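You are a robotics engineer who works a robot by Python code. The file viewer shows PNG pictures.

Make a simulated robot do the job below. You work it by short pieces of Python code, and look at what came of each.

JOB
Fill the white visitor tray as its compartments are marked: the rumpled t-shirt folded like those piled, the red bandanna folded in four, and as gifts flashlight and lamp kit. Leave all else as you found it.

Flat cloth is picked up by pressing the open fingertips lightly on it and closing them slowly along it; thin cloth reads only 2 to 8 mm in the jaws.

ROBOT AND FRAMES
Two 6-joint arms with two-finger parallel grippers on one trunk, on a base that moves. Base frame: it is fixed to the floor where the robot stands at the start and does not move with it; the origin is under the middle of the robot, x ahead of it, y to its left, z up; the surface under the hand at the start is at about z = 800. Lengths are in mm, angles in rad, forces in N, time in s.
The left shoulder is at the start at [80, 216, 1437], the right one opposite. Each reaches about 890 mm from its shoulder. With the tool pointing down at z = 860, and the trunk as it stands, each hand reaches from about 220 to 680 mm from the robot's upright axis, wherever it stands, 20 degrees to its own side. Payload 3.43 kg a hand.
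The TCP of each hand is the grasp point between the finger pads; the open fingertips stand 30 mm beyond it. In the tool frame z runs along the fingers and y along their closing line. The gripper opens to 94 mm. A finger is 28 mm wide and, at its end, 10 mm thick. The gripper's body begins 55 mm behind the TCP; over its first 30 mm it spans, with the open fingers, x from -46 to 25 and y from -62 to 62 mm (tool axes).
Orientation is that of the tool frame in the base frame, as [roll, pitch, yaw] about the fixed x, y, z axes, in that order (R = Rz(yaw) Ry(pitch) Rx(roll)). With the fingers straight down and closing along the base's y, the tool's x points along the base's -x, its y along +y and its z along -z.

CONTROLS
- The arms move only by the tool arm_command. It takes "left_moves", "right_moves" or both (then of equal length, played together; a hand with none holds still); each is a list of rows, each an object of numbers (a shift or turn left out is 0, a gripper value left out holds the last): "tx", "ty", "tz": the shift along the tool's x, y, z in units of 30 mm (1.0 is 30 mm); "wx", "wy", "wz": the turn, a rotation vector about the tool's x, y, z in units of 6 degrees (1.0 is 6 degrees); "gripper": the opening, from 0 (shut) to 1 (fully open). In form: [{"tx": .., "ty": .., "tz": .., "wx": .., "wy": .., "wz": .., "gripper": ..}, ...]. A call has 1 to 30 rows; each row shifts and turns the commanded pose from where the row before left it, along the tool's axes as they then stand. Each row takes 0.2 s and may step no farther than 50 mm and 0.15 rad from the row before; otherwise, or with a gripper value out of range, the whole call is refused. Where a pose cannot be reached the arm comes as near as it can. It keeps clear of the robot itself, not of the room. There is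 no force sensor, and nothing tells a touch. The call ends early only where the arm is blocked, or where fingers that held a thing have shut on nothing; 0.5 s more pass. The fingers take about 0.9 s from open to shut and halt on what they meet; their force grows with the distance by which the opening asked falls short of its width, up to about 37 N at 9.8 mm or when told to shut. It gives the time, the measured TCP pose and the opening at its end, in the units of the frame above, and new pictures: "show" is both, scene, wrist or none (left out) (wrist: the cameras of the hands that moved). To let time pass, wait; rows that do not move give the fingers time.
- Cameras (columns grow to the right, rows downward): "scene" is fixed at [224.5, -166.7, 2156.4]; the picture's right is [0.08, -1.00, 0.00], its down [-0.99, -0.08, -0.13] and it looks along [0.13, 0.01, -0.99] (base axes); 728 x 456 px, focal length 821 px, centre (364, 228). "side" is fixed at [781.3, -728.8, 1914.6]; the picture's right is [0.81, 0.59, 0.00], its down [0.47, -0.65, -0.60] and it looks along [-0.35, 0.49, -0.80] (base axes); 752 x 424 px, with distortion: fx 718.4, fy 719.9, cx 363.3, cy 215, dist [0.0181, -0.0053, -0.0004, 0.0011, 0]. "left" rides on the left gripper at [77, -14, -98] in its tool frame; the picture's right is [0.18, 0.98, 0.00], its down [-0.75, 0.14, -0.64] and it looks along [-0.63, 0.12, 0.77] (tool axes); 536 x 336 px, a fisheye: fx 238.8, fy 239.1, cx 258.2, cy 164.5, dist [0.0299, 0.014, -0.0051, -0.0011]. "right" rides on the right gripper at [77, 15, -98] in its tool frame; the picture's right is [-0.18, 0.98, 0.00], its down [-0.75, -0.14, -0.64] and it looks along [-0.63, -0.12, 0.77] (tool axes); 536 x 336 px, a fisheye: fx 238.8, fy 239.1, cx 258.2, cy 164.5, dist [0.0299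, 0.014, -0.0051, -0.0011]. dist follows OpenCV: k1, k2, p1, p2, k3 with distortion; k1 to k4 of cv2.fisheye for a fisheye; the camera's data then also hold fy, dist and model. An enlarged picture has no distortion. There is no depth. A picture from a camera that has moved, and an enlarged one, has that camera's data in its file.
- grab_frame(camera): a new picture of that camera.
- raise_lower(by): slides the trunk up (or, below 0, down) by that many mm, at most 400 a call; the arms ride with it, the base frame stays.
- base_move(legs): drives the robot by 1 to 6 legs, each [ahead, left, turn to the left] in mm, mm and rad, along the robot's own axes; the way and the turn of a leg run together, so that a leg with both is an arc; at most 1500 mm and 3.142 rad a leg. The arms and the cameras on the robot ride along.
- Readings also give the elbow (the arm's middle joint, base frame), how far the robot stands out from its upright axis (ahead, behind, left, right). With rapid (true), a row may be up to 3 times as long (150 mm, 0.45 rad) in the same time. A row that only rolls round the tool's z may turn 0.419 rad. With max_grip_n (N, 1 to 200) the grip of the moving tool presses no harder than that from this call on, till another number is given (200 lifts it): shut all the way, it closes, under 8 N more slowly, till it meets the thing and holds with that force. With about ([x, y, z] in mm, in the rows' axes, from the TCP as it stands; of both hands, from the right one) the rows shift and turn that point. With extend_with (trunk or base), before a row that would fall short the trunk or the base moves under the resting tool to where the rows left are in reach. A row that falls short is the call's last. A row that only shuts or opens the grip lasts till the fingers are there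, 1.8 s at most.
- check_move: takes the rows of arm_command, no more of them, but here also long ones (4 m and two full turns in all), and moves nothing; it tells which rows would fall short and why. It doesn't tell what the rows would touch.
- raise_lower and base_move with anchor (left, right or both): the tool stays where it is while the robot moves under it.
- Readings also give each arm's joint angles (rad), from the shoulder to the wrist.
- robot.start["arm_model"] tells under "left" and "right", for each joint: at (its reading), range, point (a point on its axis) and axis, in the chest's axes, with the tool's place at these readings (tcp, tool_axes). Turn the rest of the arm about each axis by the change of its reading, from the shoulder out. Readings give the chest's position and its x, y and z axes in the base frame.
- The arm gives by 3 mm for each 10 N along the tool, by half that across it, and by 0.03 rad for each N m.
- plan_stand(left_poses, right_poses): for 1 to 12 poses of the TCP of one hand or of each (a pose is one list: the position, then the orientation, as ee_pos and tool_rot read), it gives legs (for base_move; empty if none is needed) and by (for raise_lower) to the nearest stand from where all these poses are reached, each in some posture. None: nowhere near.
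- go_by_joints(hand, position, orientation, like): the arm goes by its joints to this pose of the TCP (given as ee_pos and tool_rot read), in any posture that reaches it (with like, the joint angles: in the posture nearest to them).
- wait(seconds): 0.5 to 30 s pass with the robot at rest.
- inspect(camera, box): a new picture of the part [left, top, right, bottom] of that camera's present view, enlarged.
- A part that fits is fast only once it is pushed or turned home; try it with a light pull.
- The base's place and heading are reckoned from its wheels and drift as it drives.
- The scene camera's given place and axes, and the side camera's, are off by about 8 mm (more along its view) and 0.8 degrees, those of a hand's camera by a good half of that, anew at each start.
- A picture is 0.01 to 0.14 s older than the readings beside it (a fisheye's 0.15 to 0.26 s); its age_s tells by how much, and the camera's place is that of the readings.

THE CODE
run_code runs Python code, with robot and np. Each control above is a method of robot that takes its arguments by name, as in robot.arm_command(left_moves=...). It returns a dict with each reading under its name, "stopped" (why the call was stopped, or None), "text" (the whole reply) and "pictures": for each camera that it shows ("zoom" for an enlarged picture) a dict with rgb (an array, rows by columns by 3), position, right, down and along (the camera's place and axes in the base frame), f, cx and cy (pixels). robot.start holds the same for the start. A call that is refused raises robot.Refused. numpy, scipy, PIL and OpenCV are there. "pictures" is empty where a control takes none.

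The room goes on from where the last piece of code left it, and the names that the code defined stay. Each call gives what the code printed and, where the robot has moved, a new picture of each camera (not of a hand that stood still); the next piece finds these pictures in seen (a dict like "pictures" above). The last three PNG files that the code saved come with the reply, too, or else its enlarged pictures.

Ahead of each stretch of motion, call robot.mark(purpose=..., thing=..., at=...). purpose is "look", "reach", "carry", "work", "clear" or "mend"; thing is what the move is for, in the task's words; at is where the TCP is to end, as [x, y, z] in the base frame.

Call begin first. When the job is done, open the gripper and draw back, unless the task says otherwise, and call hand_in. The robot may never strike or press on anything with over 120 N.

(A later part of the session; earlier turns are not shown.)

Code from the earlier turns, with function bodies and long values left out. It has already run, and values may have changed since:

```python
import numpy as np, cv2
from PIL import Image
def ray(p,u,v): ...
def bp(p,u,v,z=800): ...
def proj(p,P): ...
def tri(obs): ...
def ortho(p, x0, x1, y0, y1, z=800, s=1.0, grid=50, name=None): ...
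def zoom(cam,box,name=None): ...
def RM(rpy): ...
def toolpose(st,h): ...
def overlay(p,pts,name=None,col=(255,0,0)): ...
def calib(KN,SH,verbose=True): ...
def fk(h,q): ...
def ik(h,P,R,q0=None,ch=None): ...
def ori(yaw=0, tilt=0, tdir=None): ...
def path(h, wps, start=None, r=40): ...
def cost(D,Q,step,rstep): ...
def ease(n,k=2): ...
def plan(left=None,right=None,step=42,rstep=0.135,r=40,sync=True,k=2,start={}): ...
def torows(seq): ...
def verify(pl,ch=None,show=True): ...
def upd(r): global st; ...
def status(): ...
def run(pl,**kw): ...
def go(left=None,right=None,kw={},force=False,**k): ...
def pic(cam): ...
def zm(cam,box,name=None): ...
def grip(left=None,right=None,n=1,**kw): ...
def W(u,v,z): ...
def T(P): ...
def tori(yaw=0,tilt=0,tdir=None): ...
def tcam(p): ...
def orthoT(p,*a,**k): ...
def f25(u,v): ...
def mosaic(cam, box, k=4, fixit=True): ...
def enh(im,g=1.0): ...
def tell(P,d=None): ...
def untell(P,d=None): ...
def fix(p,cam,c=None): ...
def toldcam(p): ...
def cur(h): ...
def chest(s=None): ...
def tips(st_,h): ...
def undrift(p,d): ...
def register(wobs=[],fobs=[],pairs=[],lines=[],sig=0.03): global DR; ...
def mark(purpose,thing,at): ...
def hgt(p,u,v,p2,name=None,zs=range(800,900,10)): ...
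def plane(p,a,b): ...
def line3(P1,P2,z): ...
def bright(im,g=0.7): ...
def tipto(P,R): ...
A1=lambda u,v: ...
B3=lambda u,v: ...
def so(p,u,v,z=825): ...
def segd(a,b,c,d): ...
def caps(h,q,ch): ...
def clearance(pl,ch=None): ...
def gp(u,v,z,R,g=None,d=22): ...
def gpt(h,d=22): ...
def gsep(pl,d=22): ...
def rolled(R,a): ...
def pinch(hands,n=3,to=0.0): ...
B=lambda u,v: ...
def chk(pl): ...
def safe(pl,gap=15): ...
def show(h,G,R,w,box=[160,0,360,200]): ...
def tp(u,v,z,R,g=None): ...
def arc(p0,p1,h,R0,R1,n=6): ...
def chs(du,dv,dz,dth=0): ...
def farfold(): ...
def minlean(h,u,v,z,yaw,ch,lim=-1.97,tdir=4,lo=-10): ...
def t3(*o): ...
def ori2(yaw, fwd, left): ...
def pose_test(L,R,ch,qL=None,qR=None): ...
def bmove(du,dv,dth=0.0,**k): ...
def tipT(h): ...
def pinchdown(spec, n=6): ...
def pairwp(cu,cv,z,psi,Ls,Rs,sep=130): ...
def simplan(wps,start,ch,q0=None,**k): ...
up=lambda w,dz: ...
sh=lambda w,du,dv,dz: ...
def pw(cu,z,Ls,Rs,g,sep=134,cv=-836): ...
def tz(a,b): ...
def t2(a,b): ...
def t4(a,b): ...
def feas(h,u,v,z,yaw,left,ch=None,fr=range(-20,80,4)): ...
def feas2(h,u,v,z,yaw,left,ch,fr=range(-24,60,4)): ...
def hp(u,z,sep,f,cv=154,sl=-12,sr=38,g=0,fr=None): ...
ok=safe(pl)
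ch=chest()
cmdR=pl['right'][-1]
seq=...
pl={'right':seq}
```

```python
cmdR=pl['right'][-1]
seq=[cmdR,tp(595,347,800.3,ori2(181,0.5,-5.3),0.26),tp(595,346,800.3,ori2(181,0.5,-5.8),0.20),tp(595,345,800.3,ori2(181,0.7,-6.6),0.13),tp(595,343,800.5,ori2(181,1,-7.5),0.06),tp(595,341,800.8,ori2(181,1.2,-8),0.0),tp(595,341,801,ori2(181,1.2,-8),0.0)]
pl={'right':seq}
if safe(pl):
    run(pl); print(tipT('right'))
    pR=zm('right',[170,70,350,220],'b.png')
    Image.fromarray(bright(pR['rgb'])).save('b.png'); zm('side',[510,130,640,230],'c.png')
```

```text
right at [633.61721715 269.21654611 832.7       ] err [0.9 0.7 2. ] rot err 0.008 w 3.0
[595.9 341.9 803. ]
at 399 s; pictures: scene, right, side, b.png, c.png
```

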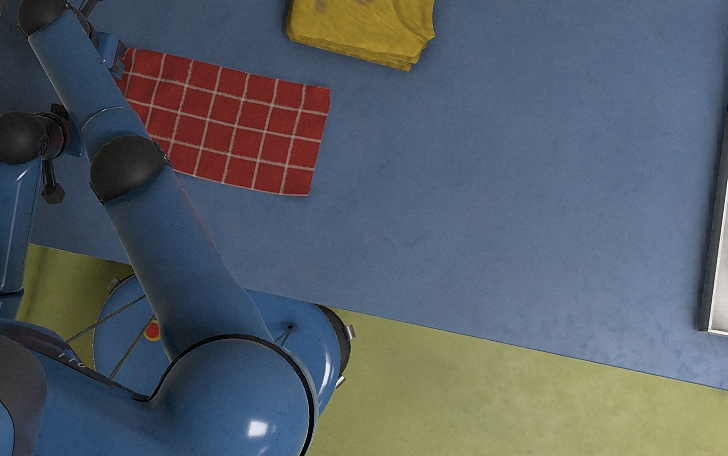

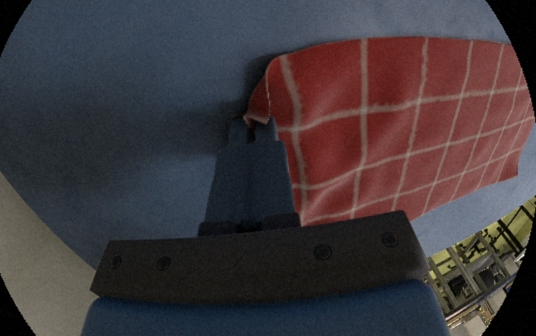

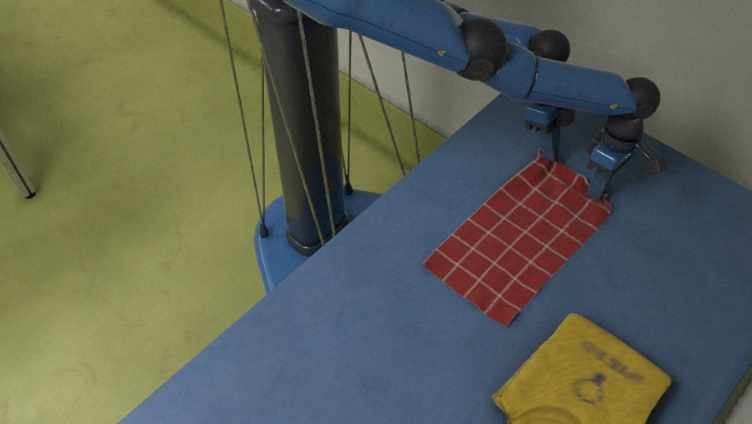

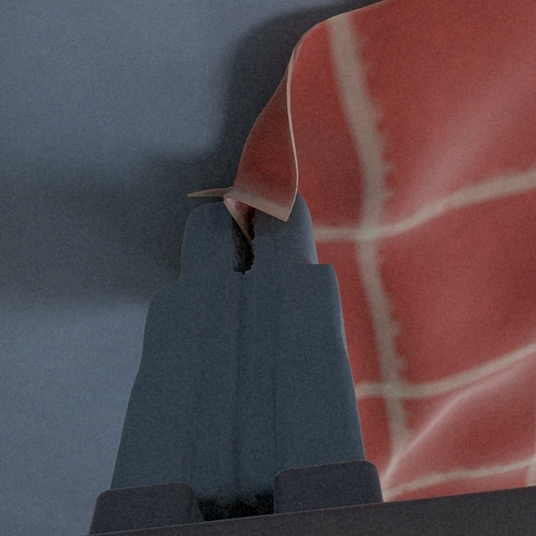

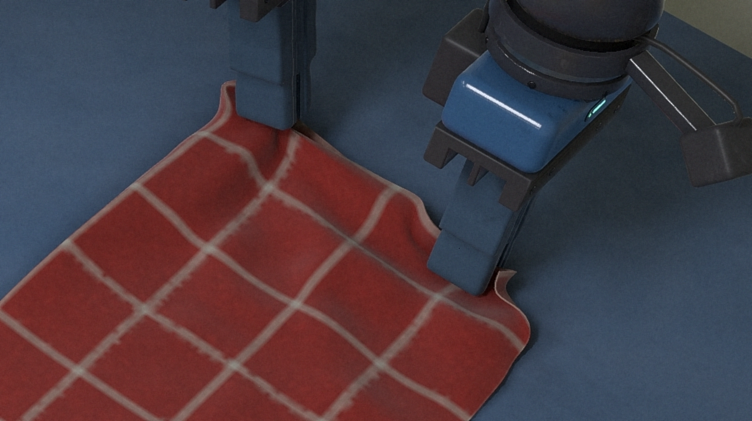

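```python
cmdR=pl['right'][-1]
pl=plan([tp(482,338,850,ori2(0,20,-3),0),tp(482,305,895,ori2(0,24,0),0)],[tp(596,338,850,ori2(180,1,-5),0),tp(596,303,895,ori2(178,3,0),0)],step=24,r=20,start={'right':cmdR[:2]})
ok=safe(pl); print(ok,len(pl['left'])); verify(pl); clearance(pl)
if ok:
    mark('work','red bandanna',pl['left'][-1][0]); run(pl); print(tipT('left'),tipT('right'))
    p=zm('right',[130,20,400,230],'a.png'); Image.fromarray(bright(p['rgb'])).save('a.png')
    zm('left',[130,20,400,230],'b.png'); zm('side',[480,110,660,250],'c.png')
```

```text
True 8
left rows 7 maxerr 0.0 bad [] qmin [-0.29 -0.26  0.    2.16 -0.11 -1.7   0.04] qmax [-0.06 -0.25  0.    2.35  0.06 -1.6   0.24] dq 0.07 elbow end [152. 368. 980.]
right rows 7 maxerr 0.0 bad [] qmin [-0.78  0.63  0.    0.31 -0.11 -1.84 -2.4 ] qmax [-0.7   0.96  0.    1.25 -0.03 -1.36 -2.34] dq 0.17 elbow end [ 356.   54. 1070.]
arm gap [32, 31, 32, 34, 34, 32, 31, 31] lowest body z 870
left at [504.05251877 243.52921591 922.3       ] err [-0.1 -0.6 -0.1] rot err 0.004 w 1.7
right at [626.99096904 225.86746497 924.7       ] err [-0.5 -0.8 -0.3] rot err 0.005 w 2.0
[482.1 304.5 894.9] [595.6 302.2 894.7]
at 404 s; pictures: scene, right, left, side, a.png, b.png, c.png
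```

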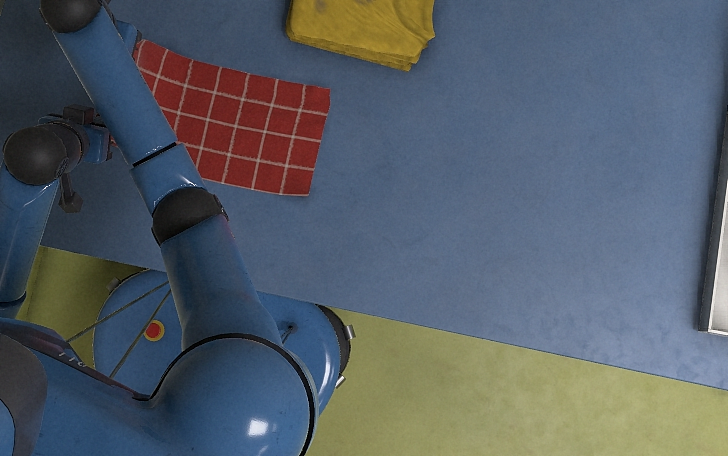

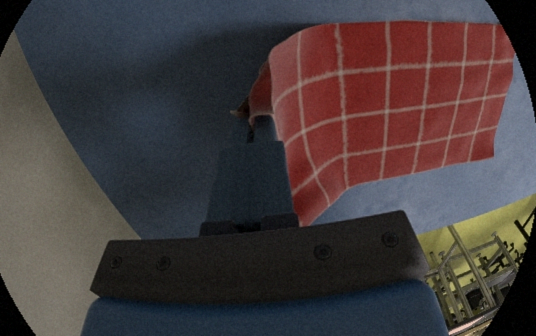

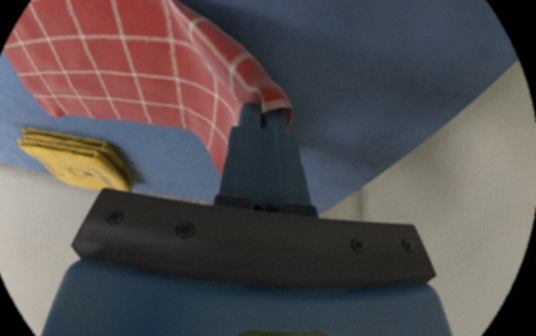

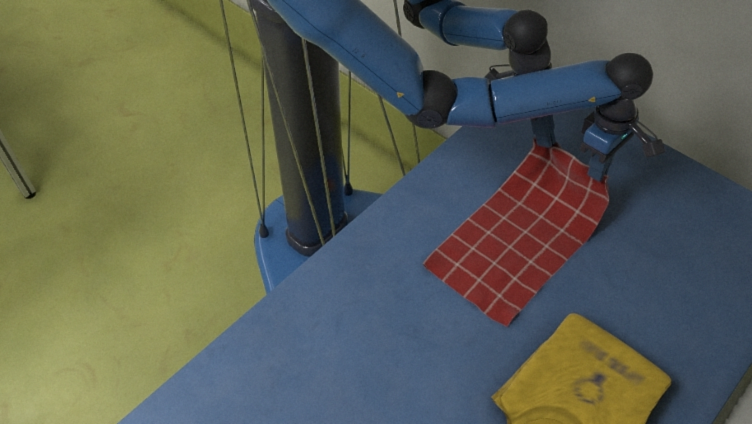

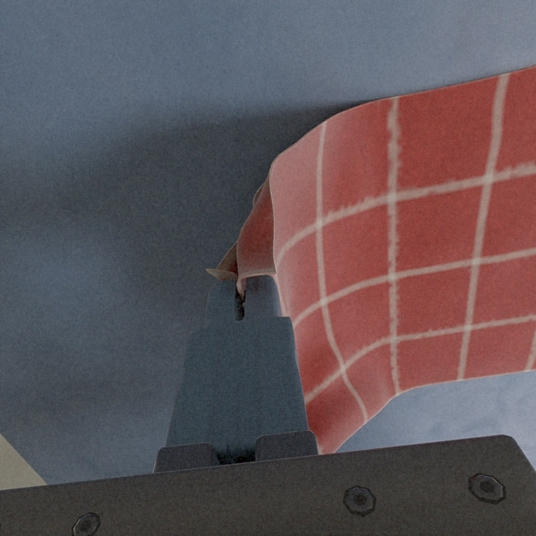

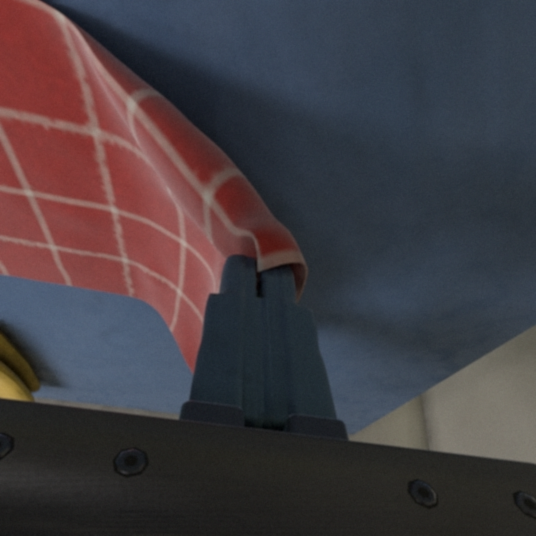

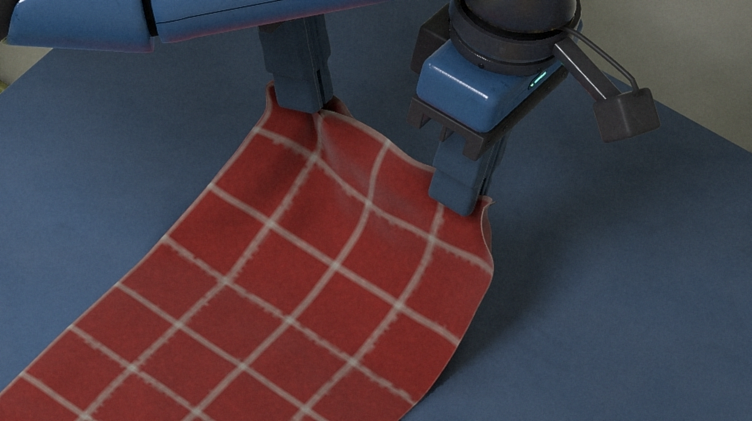

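```python
for dv in (-265,-280):
    ch=chs(0,dv,0)
    for lf,fl in ((8,20),(8,23),(12,23)):
        pose_test(tp(480,2,817,ori2(0,fl,lf)),tp(596,2,813,ori2(178,0,lf)),ch)
m0=mosaic('scene',[160,40,360,220],k=2)
Image.fromarray(bright(orthoT(m0,420,680,-70,220,z=804,s=3,grid=20))).save('c.png')
```

```text
L [-0.52 -0.2   0.    2.07 -0.28 -1.62  0.45] 0.0 R [-0.58  0.5   0.    1.21  0.12 -1.63 -2.5 ] 0.0 gap [20  2  1]
L [-0.53 -0.23  0.    2.08 -0.31 -1.56  0.47] 0.0 R [-0.58  0.5   0.    1.21  0.12 -1.63 -2.5 ] 0.0 gap [27  2  1]
L [-0.58 -0.21  0.    2.05 -0.38 -1.6   0.5 ] 0.0 R [-0.56  0.47  0.    1.25  0.18 -1.6  -2.52] 0.0 gap [22  2  1]
L [-0.47 -0.22  0.    2.08 -0.27 -1.6   0.4 ] 0.0 R [-0.61  0.52  0.    1.16  0.11 -1.6  -2.48] 0.0 gap [24  2  1]
L [-0.48 -0.25  0.    2.1  -0.29 -1.54  0.43] 0.0 R [-0.61  0.52  0.    1.16  0.11 -1.6  -2.48] 0.0 gap [31  2  1]
L [-0.53 -0.23  0.    2.07 -0.36 -1.58  0.46] 0.0 R [-0.58  0.49  0.    1.2   0.17 -1.58 -2.5 ] 0.0 gap [27  2  1]
at 404 s; pictures: c.png
```

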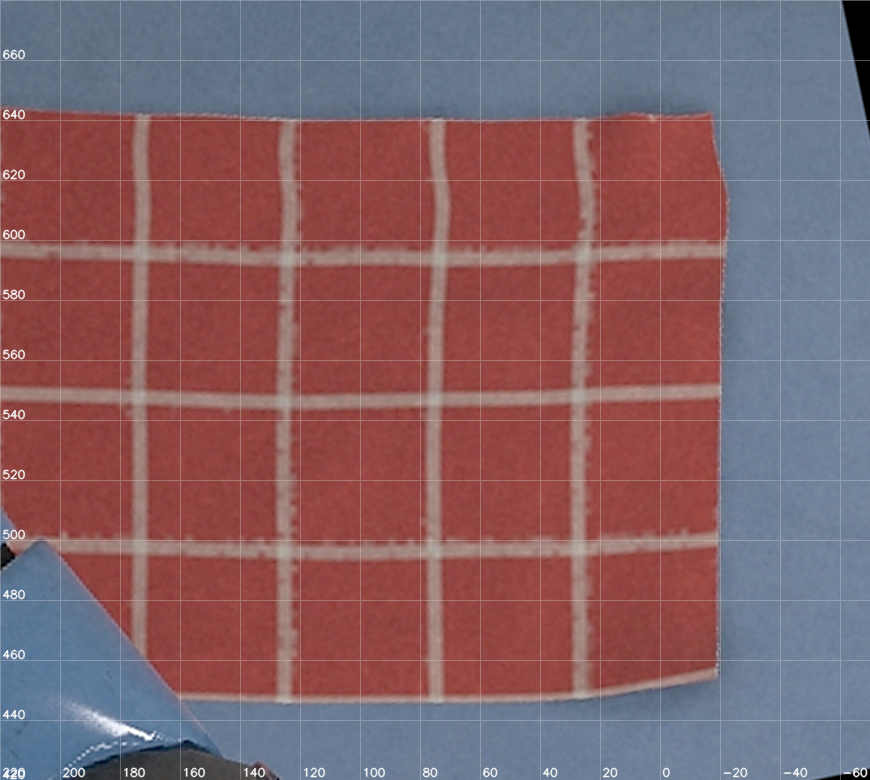

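```python
mark('work','red bandanna',tp(480,35,895,ori2(0,24,0))[0]); bmove(-2,-268); print(tipT('left'),tipT('right')); status()
m=mosaic('scene',[140,30,380,240],k=2); Image.fromarray(bright(orthoT(m,400,700,-90,230,z=804,s=2.6,grid=20))).save('a.png')
zm('side',[400,150,640,350],'b.png')
```

```text
stopped None chest [  77.9 -111.6 1340.6] t 406.4
[479.6  43.8 895. ] [593.4  42.5 894.5]
left [469.17003518 -14.97960858 922.4       ] z [ 0.41 -0.04 -0.91] y [0.12 0.99 0.01] w 1.7 q [-0.297, -0.246, 0.0, 2.349, -0.117, -1.698, 0.241]
right [592.45690545 -31.55572446 924.5       ] z [ 0.05 -0.   -1.  ] y [-0.16 -0.99 -0.01] w 2.0 q [-0.696, 0.625, 0.0, 1.253, -0.035, -1.838, -2.398]
t 406.4 base [49.2, -109.4, -0.055] chest [48.6, -109.6, 1340.6]
at 406 s; pictures: scene, right, left, side, a.png, b.png
```

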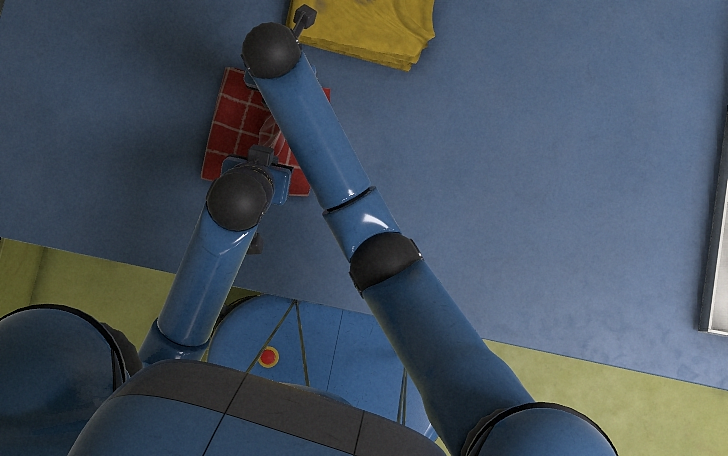

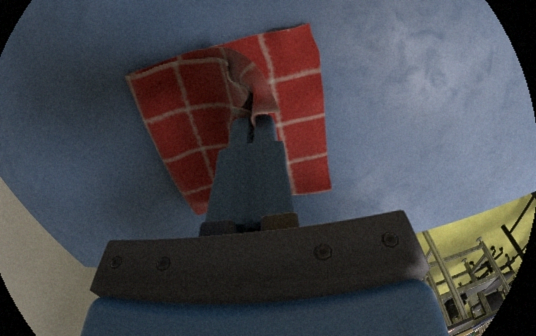

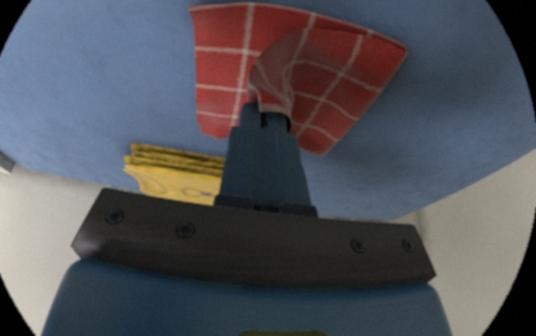

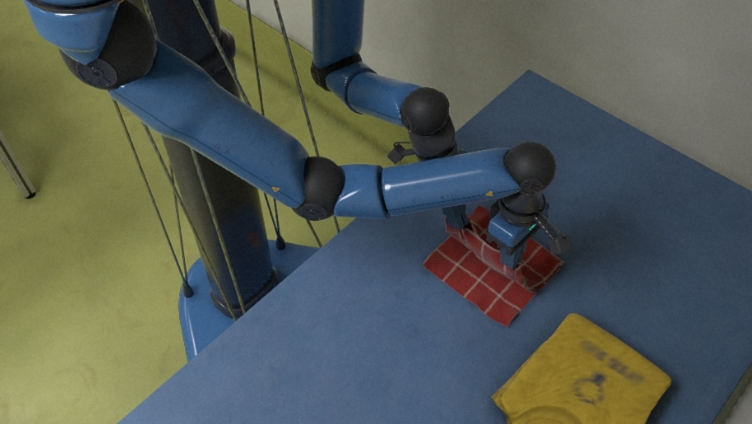

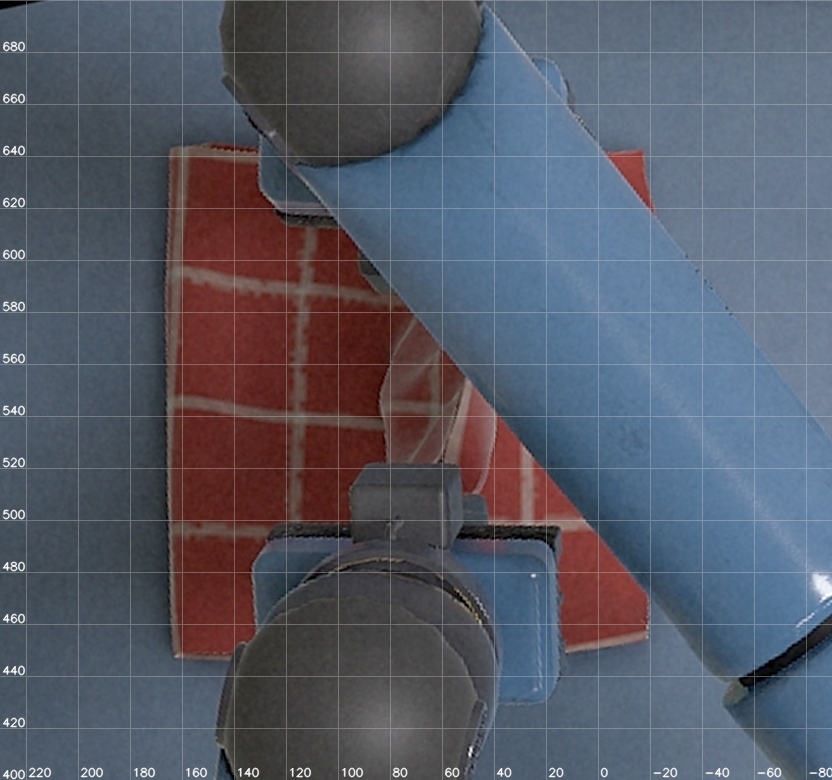

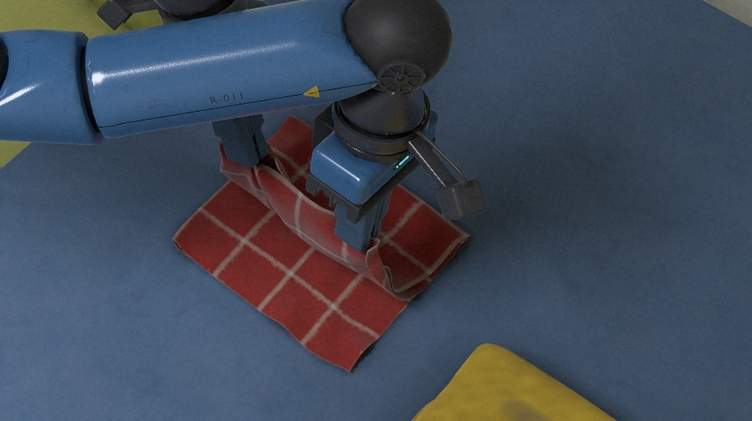

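```python
pL=zm('left',[170,0,430,170],'z.png'); pR=zm('right',[110,0,360,230],'z.png'); pS=zm('side',[410,190,590,335],'z.png')
ims=[bright(orthoT(p,430,670,-50,190,z=804,s=2.4,grid=20)) for p in (pL,pR,pS)]
Image.fromarray(np.hstack(ims)).save('a.png'); print(ims[0].shape)
```

```text
(576, 576, 3)
at 406 s; pictures: z.png, a.png
```

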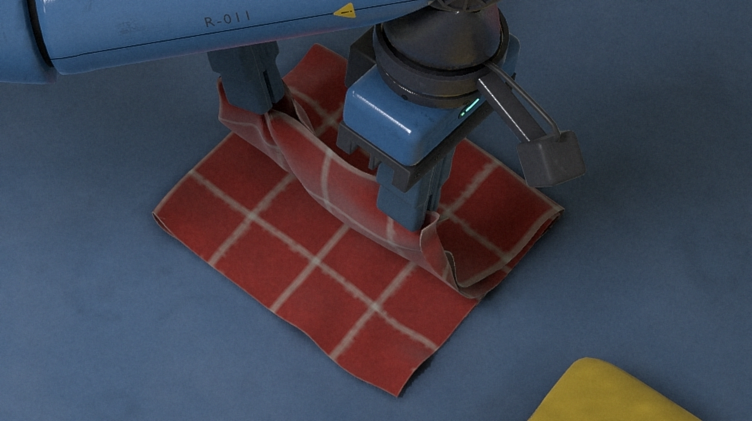

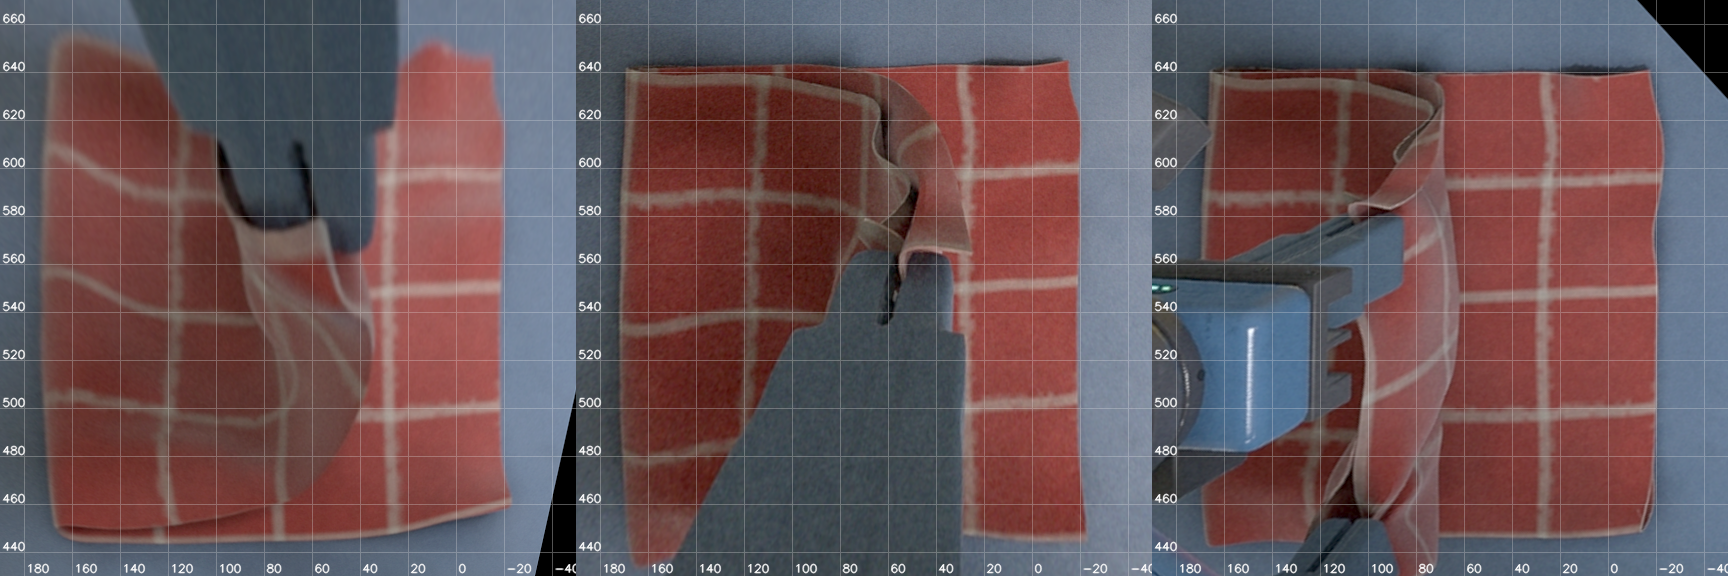

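```python
pl=plan([tp(478,16,858,ori2(0,23,8),0),tp(476,4,819,ori2(0,23,12),0)],[tp(596,15,856,ori2(179,1,8),0),tp(598,3,814,ori2(180,0,12),0)],step=22,r=20)
ok=safe(pl); print(ok,len(pl['left'])); clearance(pl)
if ok:
    mark('work','red bandanna',pl['left'][-1][0]); run(pl); print(tipT('left'),tipT('right'))
    pL=zm('left',[130,10,450,230],'z.png'); pR=zm('right',[80,10,380,230],'z.png'); pS=zm('side',[410,190,590,335],'c.png')
    Image.fromarray(np.hstack([bright(pL['rgb']),bright(cv2.resize(pR['rgb'],pL['rgb'].shape[1::-1]))])).save('b.png')
    ims=[bright(orthoT(p,430,670,-50,190,z=806,s=2.4,grid=20)) for p in (pL,pR,pS)]
    Image.fromarray(np.hstack(ims)).save('a.png')
```

```text
True 8
arm gap [30, 30, 30, 29, 28, 27, 26, 26] lowest body z 877
left at [460.83216919 -58.5531096  846.4       ] err [0.2 1.  0.3] rot err 0.005 w 1.7
right at [592.88383437 -76.11835153 843.4       ] err [-0.1  1.5  0.1] rot err 0.004 w 2.0
[476.    4.9 819.3] [597.8   4.5 814.1]
at 409 s; pictures: scene, right, left, side, c.png, b.png, a.png
```

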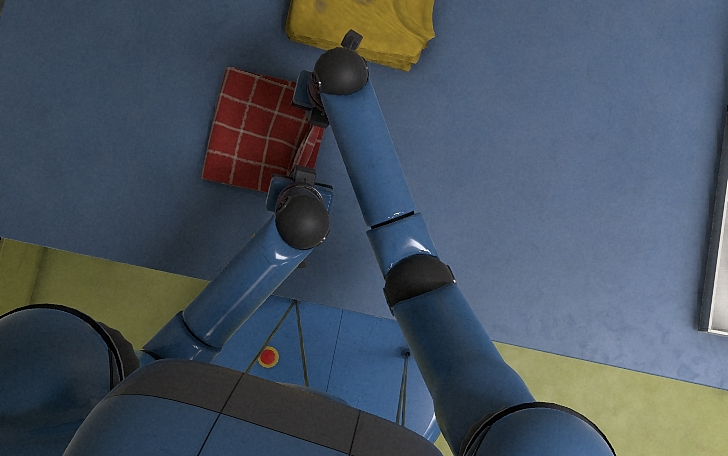

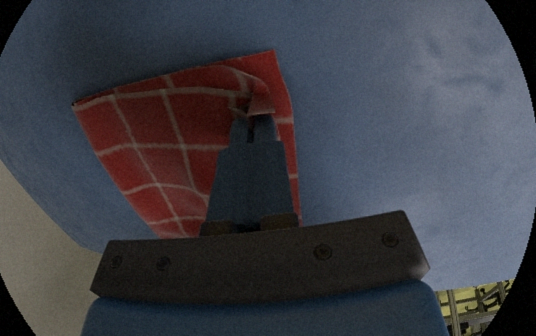

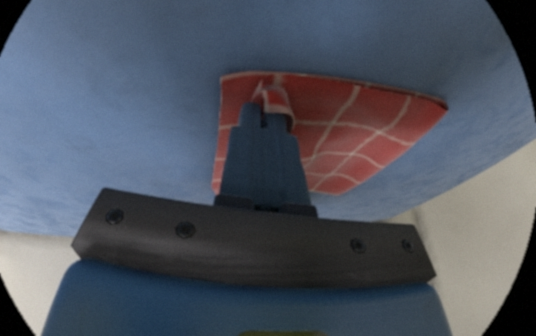

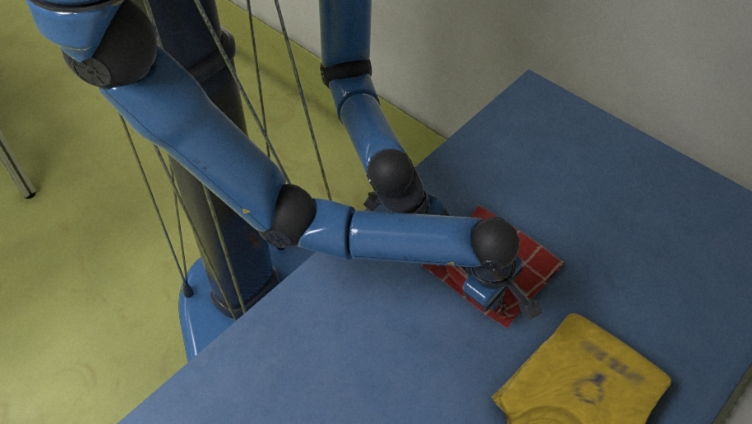

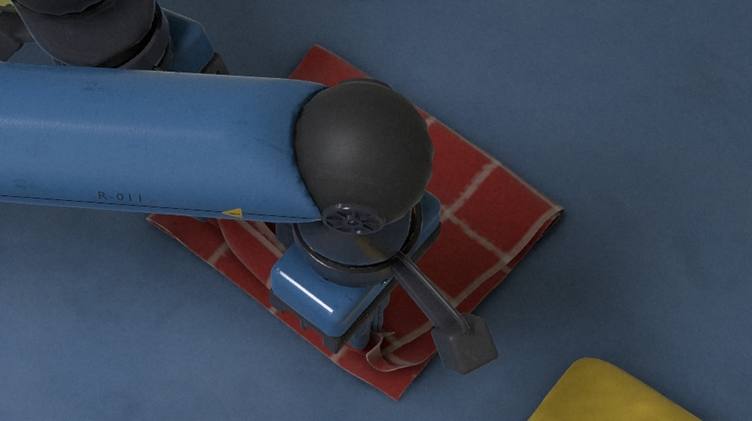

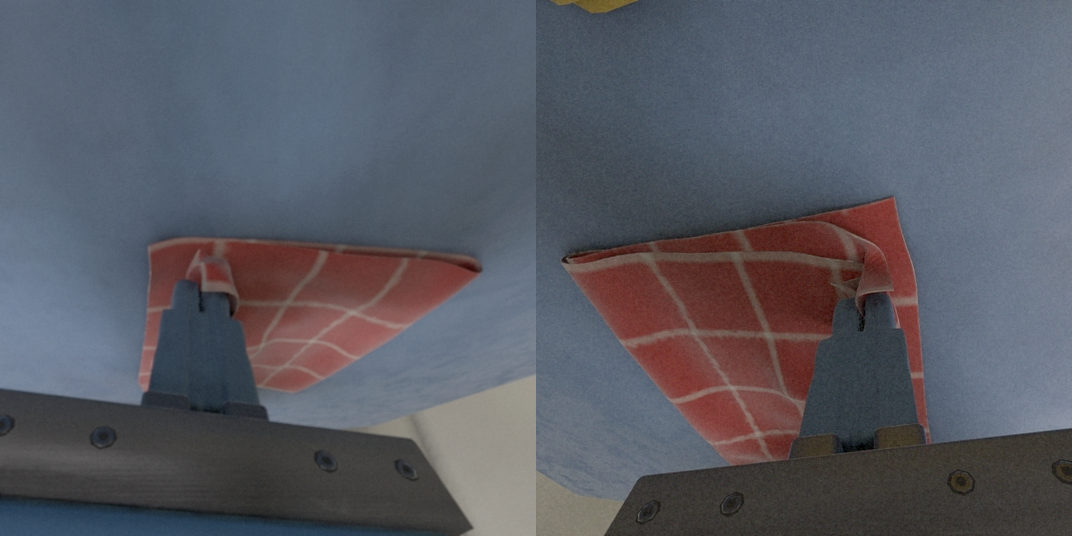

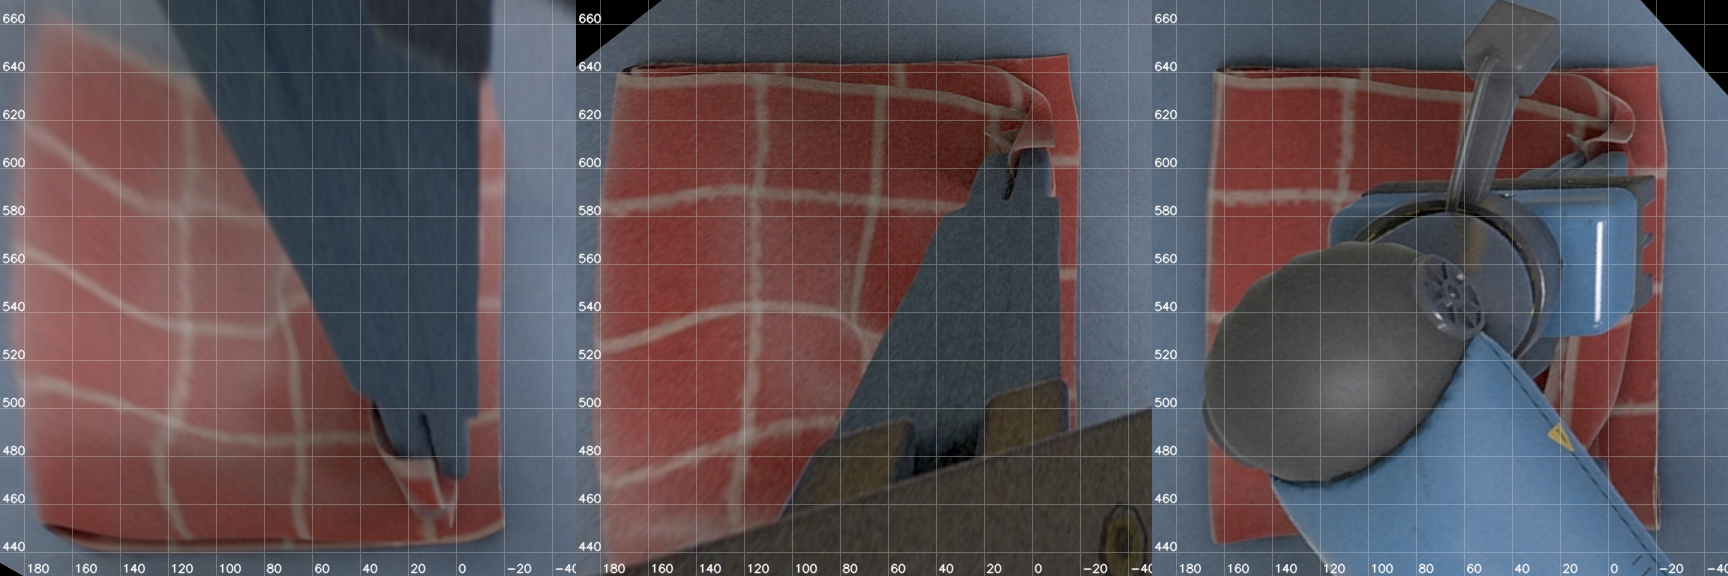

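```python
L0=cur('left');R0=cur('right')
pl=plan([tp(476,3,819,ori2(0,23,13),0.18),tp(476,-6,820,ori2(0,23,14),0.22),tp(474,-24,830,ori2(0,23,15),0.24),tp(462,-34,872,ori2(-6,23,10),0.28)],
        [tp(598,3,814,ori2(180,0,13),0.18),tp(598,-6,815,ori2(180,0,14),0.22),tp(598,-24,825,ori2(180,0,15),0.24),tp(596,-48,872,ori2(172,0,10),0.28)],step=18,r=6)
# give the fingers time: first rows only start the opening
for h in pl:
    s=pl[h]; pl[h]=[s[0],(s[0][0],s[0][1],0.18)]+[(a,b,max(g,0.18)) for a,b,g in s[1:]]
ok=safe(pl); print(ok,len(pl['left'])); clearance(pl); print([T(a+b[:,2]*30).round().tolist() for a,b,g in pl['left']])
```

```text
arm gap [26, 26, 22, 18, 15, 19, 24, 27, 28] lowest body z 876

False 9
arm gap [26, 26, 22, 18, 15, 19, 24, 27, 28] lowest body z 876
[[476.0, 5.0, 819.0], [476.0, 5.0, 819.0], [476.0, 0.0, 819.0], [476.0, -10.0, 822.0], [474.0, -23.0, 831.0], [470.0, -27.0, 845.0], [466.0, -31.0, 858.0], [463.0, -33.0, 867.0], [462.0, -34.0, 872.0]]
at 412 s; pictures: scene, side
```

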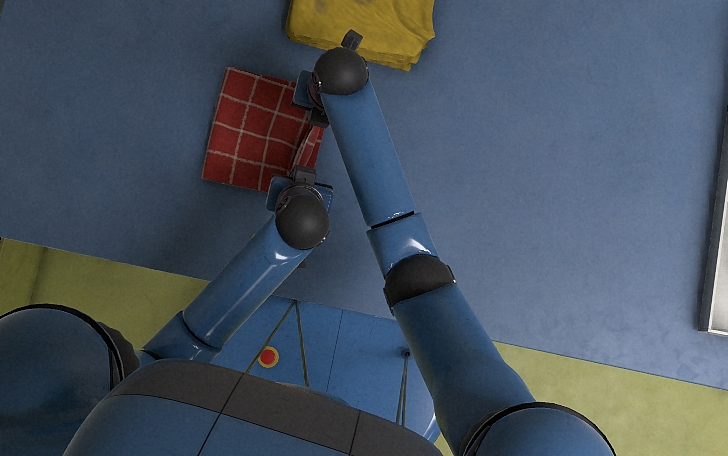

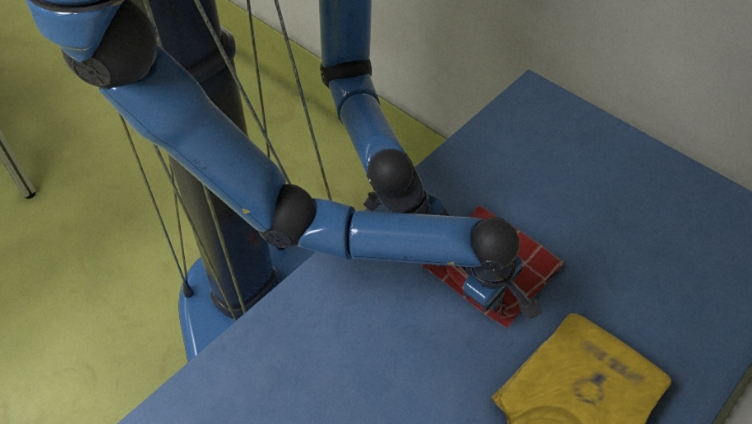

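```python
pl=plan([tp(476,-6,820,ori2(0,24,12),0.22),tp(474,-24,830,ori2(0,25,12),0.24),tp(462,-34,872,ori2(-6,25,8),0.28)],
        [tp(598,-6,815,ori2(180,-1,12),0.22),tp(599,-24,825,ori2(180,-3,12),0.24),tp(598,-48,872,ori2(172,-2,8),0.28)],step=18,r=6)
for h in pl:
    s=pl[h]; pl[h]=[s[0],(s[0][0],s[0][1],0.16)]+[(a,b,max(g,0.2)) for a,b,g in s[1:]]
ok=safe(pl); print(ok,len(pl['left'])); clearance(pl)
if ok:
    mark('clear','red bandanna',pl['left'][-1][0]); run(pl)
    pL=zm('left',[130,10,450,230],'z.png'); pR=zm('right',[80,10,380,230],'z.png'); pS=zm('side',[410,190,590,335],'c.png')
    Image.fromarray(np.hstack([bright(pL['rgb']),bright(cv2.resize(pR['rgb'],pL['rgb'].shape[1::-1]))])).save('b.png')
    m=mosaic('scene',[180,50,360,210],k=2)
    ims=[bright(orthoT(p,420,670,-60,190,z=808,s=2.4,grid=20)) for p in (m,pR,pS)]
    Image.fromarray(np.hstack(ims)).save('a.png')
```

```text
True 9
arm gap [26, 26, 26, 26, 26, 30, 33, 35, 36] lowest body z 877
left at [440.75603199 -93.69850354 898.8       ] err [-0.5 -0.3 -0.2] rot err 0.009 w 25.7
right at [ 587.92790941 -126.94874409  902.        ] err [ 0.  -0.6  0.3] rot err 0.003 w 26.1
at 417 s; pictures: scene, right, left, side, c.png, b.png, a.png
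```

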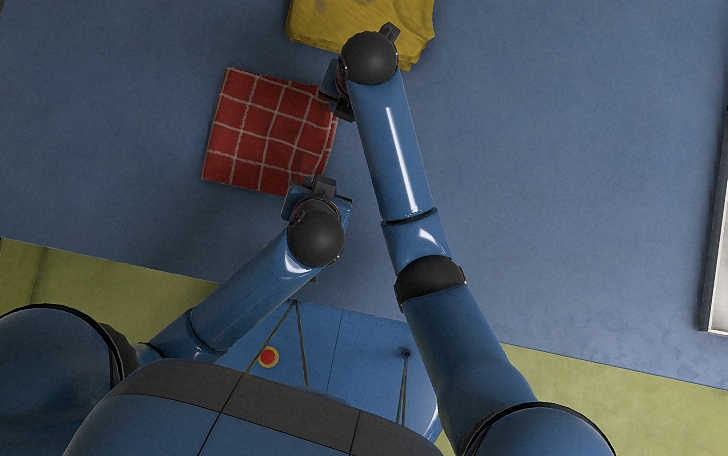

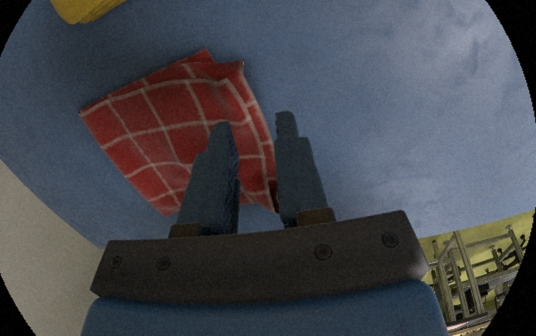

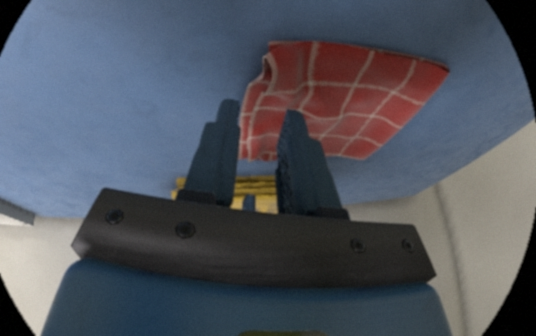

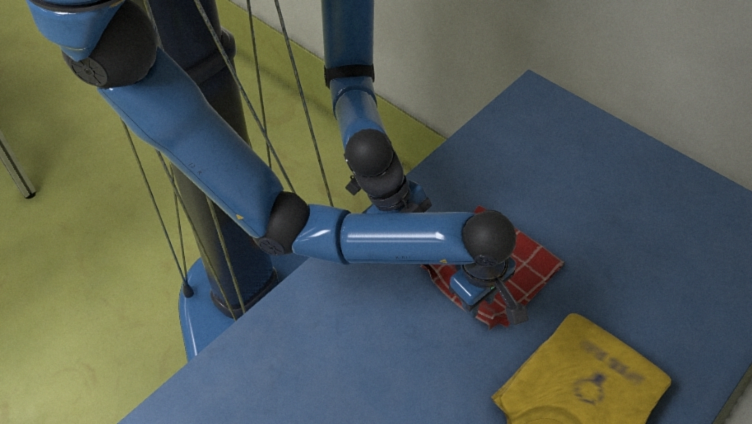

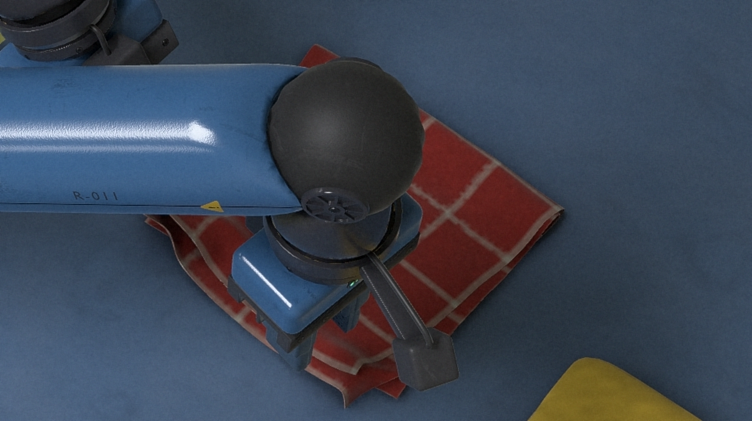

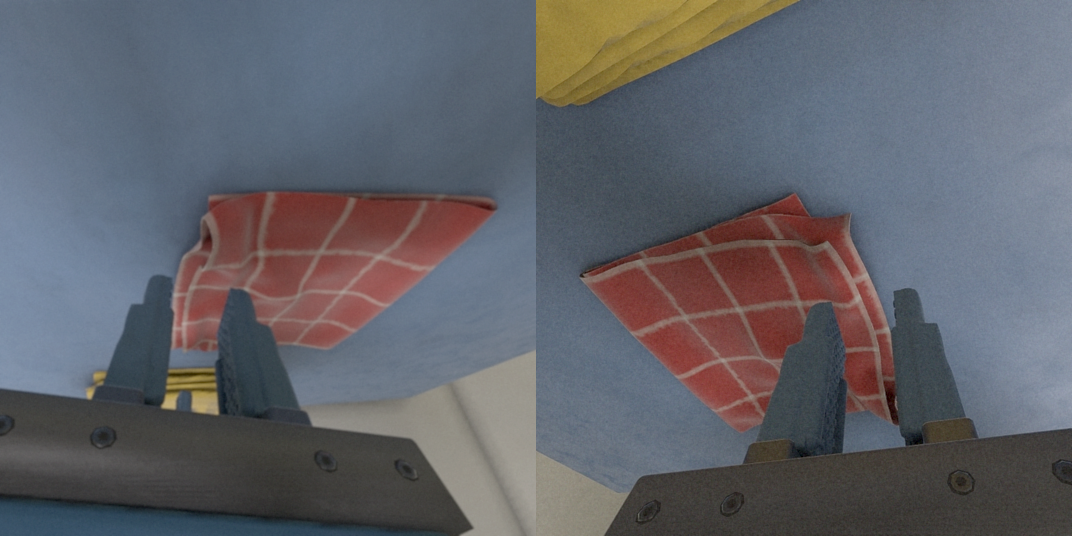

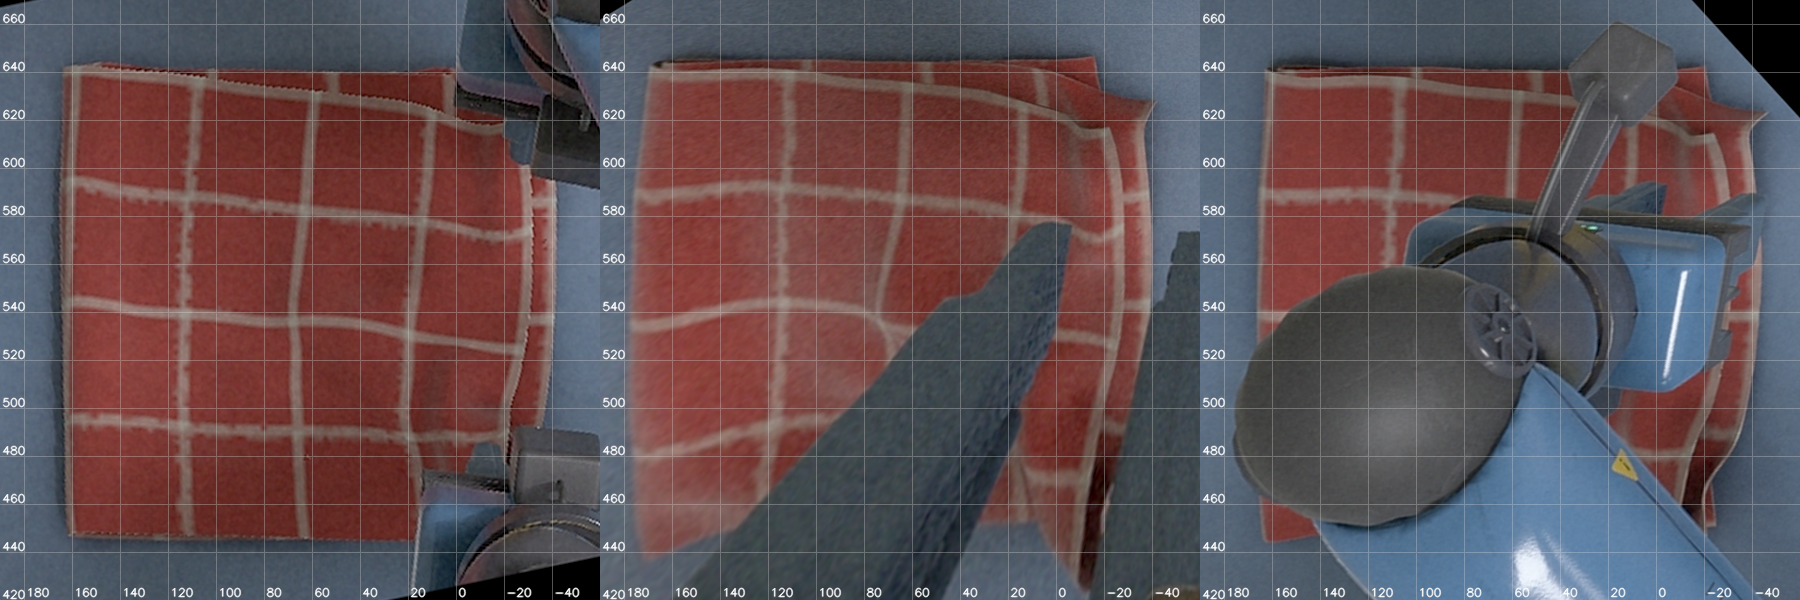

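```python
ch=chest()
qL=[0,-0.1,0,2,0,-1.6,-1.5]; qR=[-0.8,0.3,0,1.6,0,-1.6,-0.8]
for f in (7,14,20):
    pose_test(tp(466,138,803,ori2(-90,f,0)),tp(466,10,803,ori2(90,f,0)),ch,qL,qR)
print('hover'); pose_test(tp(466,138,850,ori2(-90,10,0)),tp(466,10,850,ori2(90,10,0)),ch,qL,qR)
print('lift')
for u_,v_,f in ((600,74,30),(620,0,35),(650,-166,35),(700,-166,35)):
    pose_test(tp(u_,v_+64,1045,ori2(-90,f,0)),tp(u_,v_-64,1045,ori2(90,f,0)),ch,qL,qR)
print('tray'); ch=chs(0,-655,0); print(T(ch[0]))
for u_,z_,f in ((905,1030,40),(905,975,40),(905,975,35),(840,900,33),(758,815,26)):
    pose_test(tp(u_,-760,z_,ori2(-90,f,0)),tp(u_,-888,z_,ori2(90,f,0)),ch,qL,qR)
```

```text
L [ 0.08 -0.18  0.    2.05  0.01 -1.75 -1.67] 0.0 R [-0.86  0.22  0.    1.6  -0.1  -1.74 -0.71] 0.0 gap [32  2  2]
L [ 0.09 -0.26  0.    2.1   0.03 -1.6  -1.68] 0.0 R [-0.91  0.17  0.    1.65 -0.2  -1.67 -0.67] 0.0 gap [32  2  2]
L [ 0.1  -0.33  0.    2.13  0.04 -1.46 -1.7 ] 0.0 R [-0.96  0.13  0.    1.68 -0.29 -1.6  -0.63] 0.0 gap [32  2  2]
hover
L [ 0.09 -0.18  0.    2.2   0.02 -1.84 -1.67] 0.0 R [-0.88  0.22  0.    1.74 -0.14 -1.85 -0.71] 0.0 gap [32  2  2]
lift
L [ 0.07  0.24  0.    2.32  0.05 -2.01 -1.63] 6.7 R [-0.78  0.53  0.    1.84 -0.4  -1.96 -1.  ] 0.0 gap [32  2  2]
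L [-0.16  0.25  0.    2.29 -0.08 -1.92 -1.49] 0.0 R [-0.65  0.41  0.    2.02 -0.39 -1.9  -1.12] 0.0 gap [32  2  2]
L [-0.55  0.42  0.    2.   -0.3  -1.86 -1.22] 0.0 R [-0.23  0.3   0.    2.19 -0.16 -1.9  -1.41] 0.0 gap [32  2  2]
L [-0.49  0.51  0.    1.83 -0.27 -1.78 -1.23] 0.0 R [-0.2   0.4   0.    2.02 -0.13 -1.82 -1.42] 0.0 gap [32  2  2]
tray
[  77.8602114  -764.88285473 1340.6       ]
L [-0.36  0.98  0.    0.84 -0.24 -1.16 -1.21] 0.0 R [-0.13  0.82  0.    1.14 -0.1  -1.28 -1.42] 0.0 gap [32  2  2]
L [-0.36  0.96  0.    0.69 -0.26 -1.   -1.17] 0.0 R [-0.13  0.78  0.    1.05 -0.11 -1.14 -1.41] 0.0 gap [32  2  2]
L [-0.36  1.07  0.    0.52 -0.22 -1.01 -1.18] 0.0 R [-0.12  0.85  0.    0.96 -0.09 -1.2  -1.42] 0.0 gap [32  2  2]
L [-0.39  0.77  0.    0.88 -0.22 -1.12 -1.17] 0.0 R [-0.14  0.61  0.    1.17 -0.09 -1.22 -1.4 ] 0.0 gap [32  2  2]
L [-0.43  0.57  0.    1.02 -0.19 -1.18 -1.14] 0.0 R [-0.16  0.42  0.    1.27 -0.08 -1.25 -1.38] 0.0 gap [32  2  2]
at 417 s; pictures: none, as the robot has not moved
```

```python
g0=0.52
pl=plan([tp(458,85,872,ori2(-55,16,2),0.42),tp(463,138,852,ori2(-90,8,0),g0)],[tp(545,-30,872,ori2(125,2,3),0.42),tp(463,10,852,ori2(90,8,0),g0)],step=36)
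ok=safe(pl); print(ok,len(pl['left'])); clearance(pl)
if ok:
    mark('reach','red bandanna',tp(466,138,804,ori2(-90,7,0))[0]); run(pl)
    pL=zm('left',[100,0,450,230],'z.png'); pR=zm('right',[100,0,450,230],'z.png'); pS=zm('side',[410,190,590,335],'c.png')
    Image.fromarray(np.hstack([bright(pL['rgb']),bright(cv2.resize(pR['rgb'],pL['rgb'].shape[1::-1]))])).save('b.png')
    ims=[bright(orthoT(p,410,670,-60,190,z=803,s=2.4,grid=20)) for p in (pL,pR,pS)]
    Image.fromarray(np.hstack(ims)).save('a.png')
```

```text
True 15
arm gap [34, 39, 46, 56, 65, 72, 73, 70, 66, 57, 47, 39, 33, 32, 32] lowest body z 921
left at [473.6458883   79.21458837 880.7       ] err [ 1.2 -0.6 -1. ] rot err 0.006 w 47.5
right at [456.42411996 -47.34690141 881.7       ] err [-0.1 -0.2 -0. ] rot err 0.006 w 47.2
at 421 s; pictures: scene, right, left, side, c.png, b.png, a.png
```

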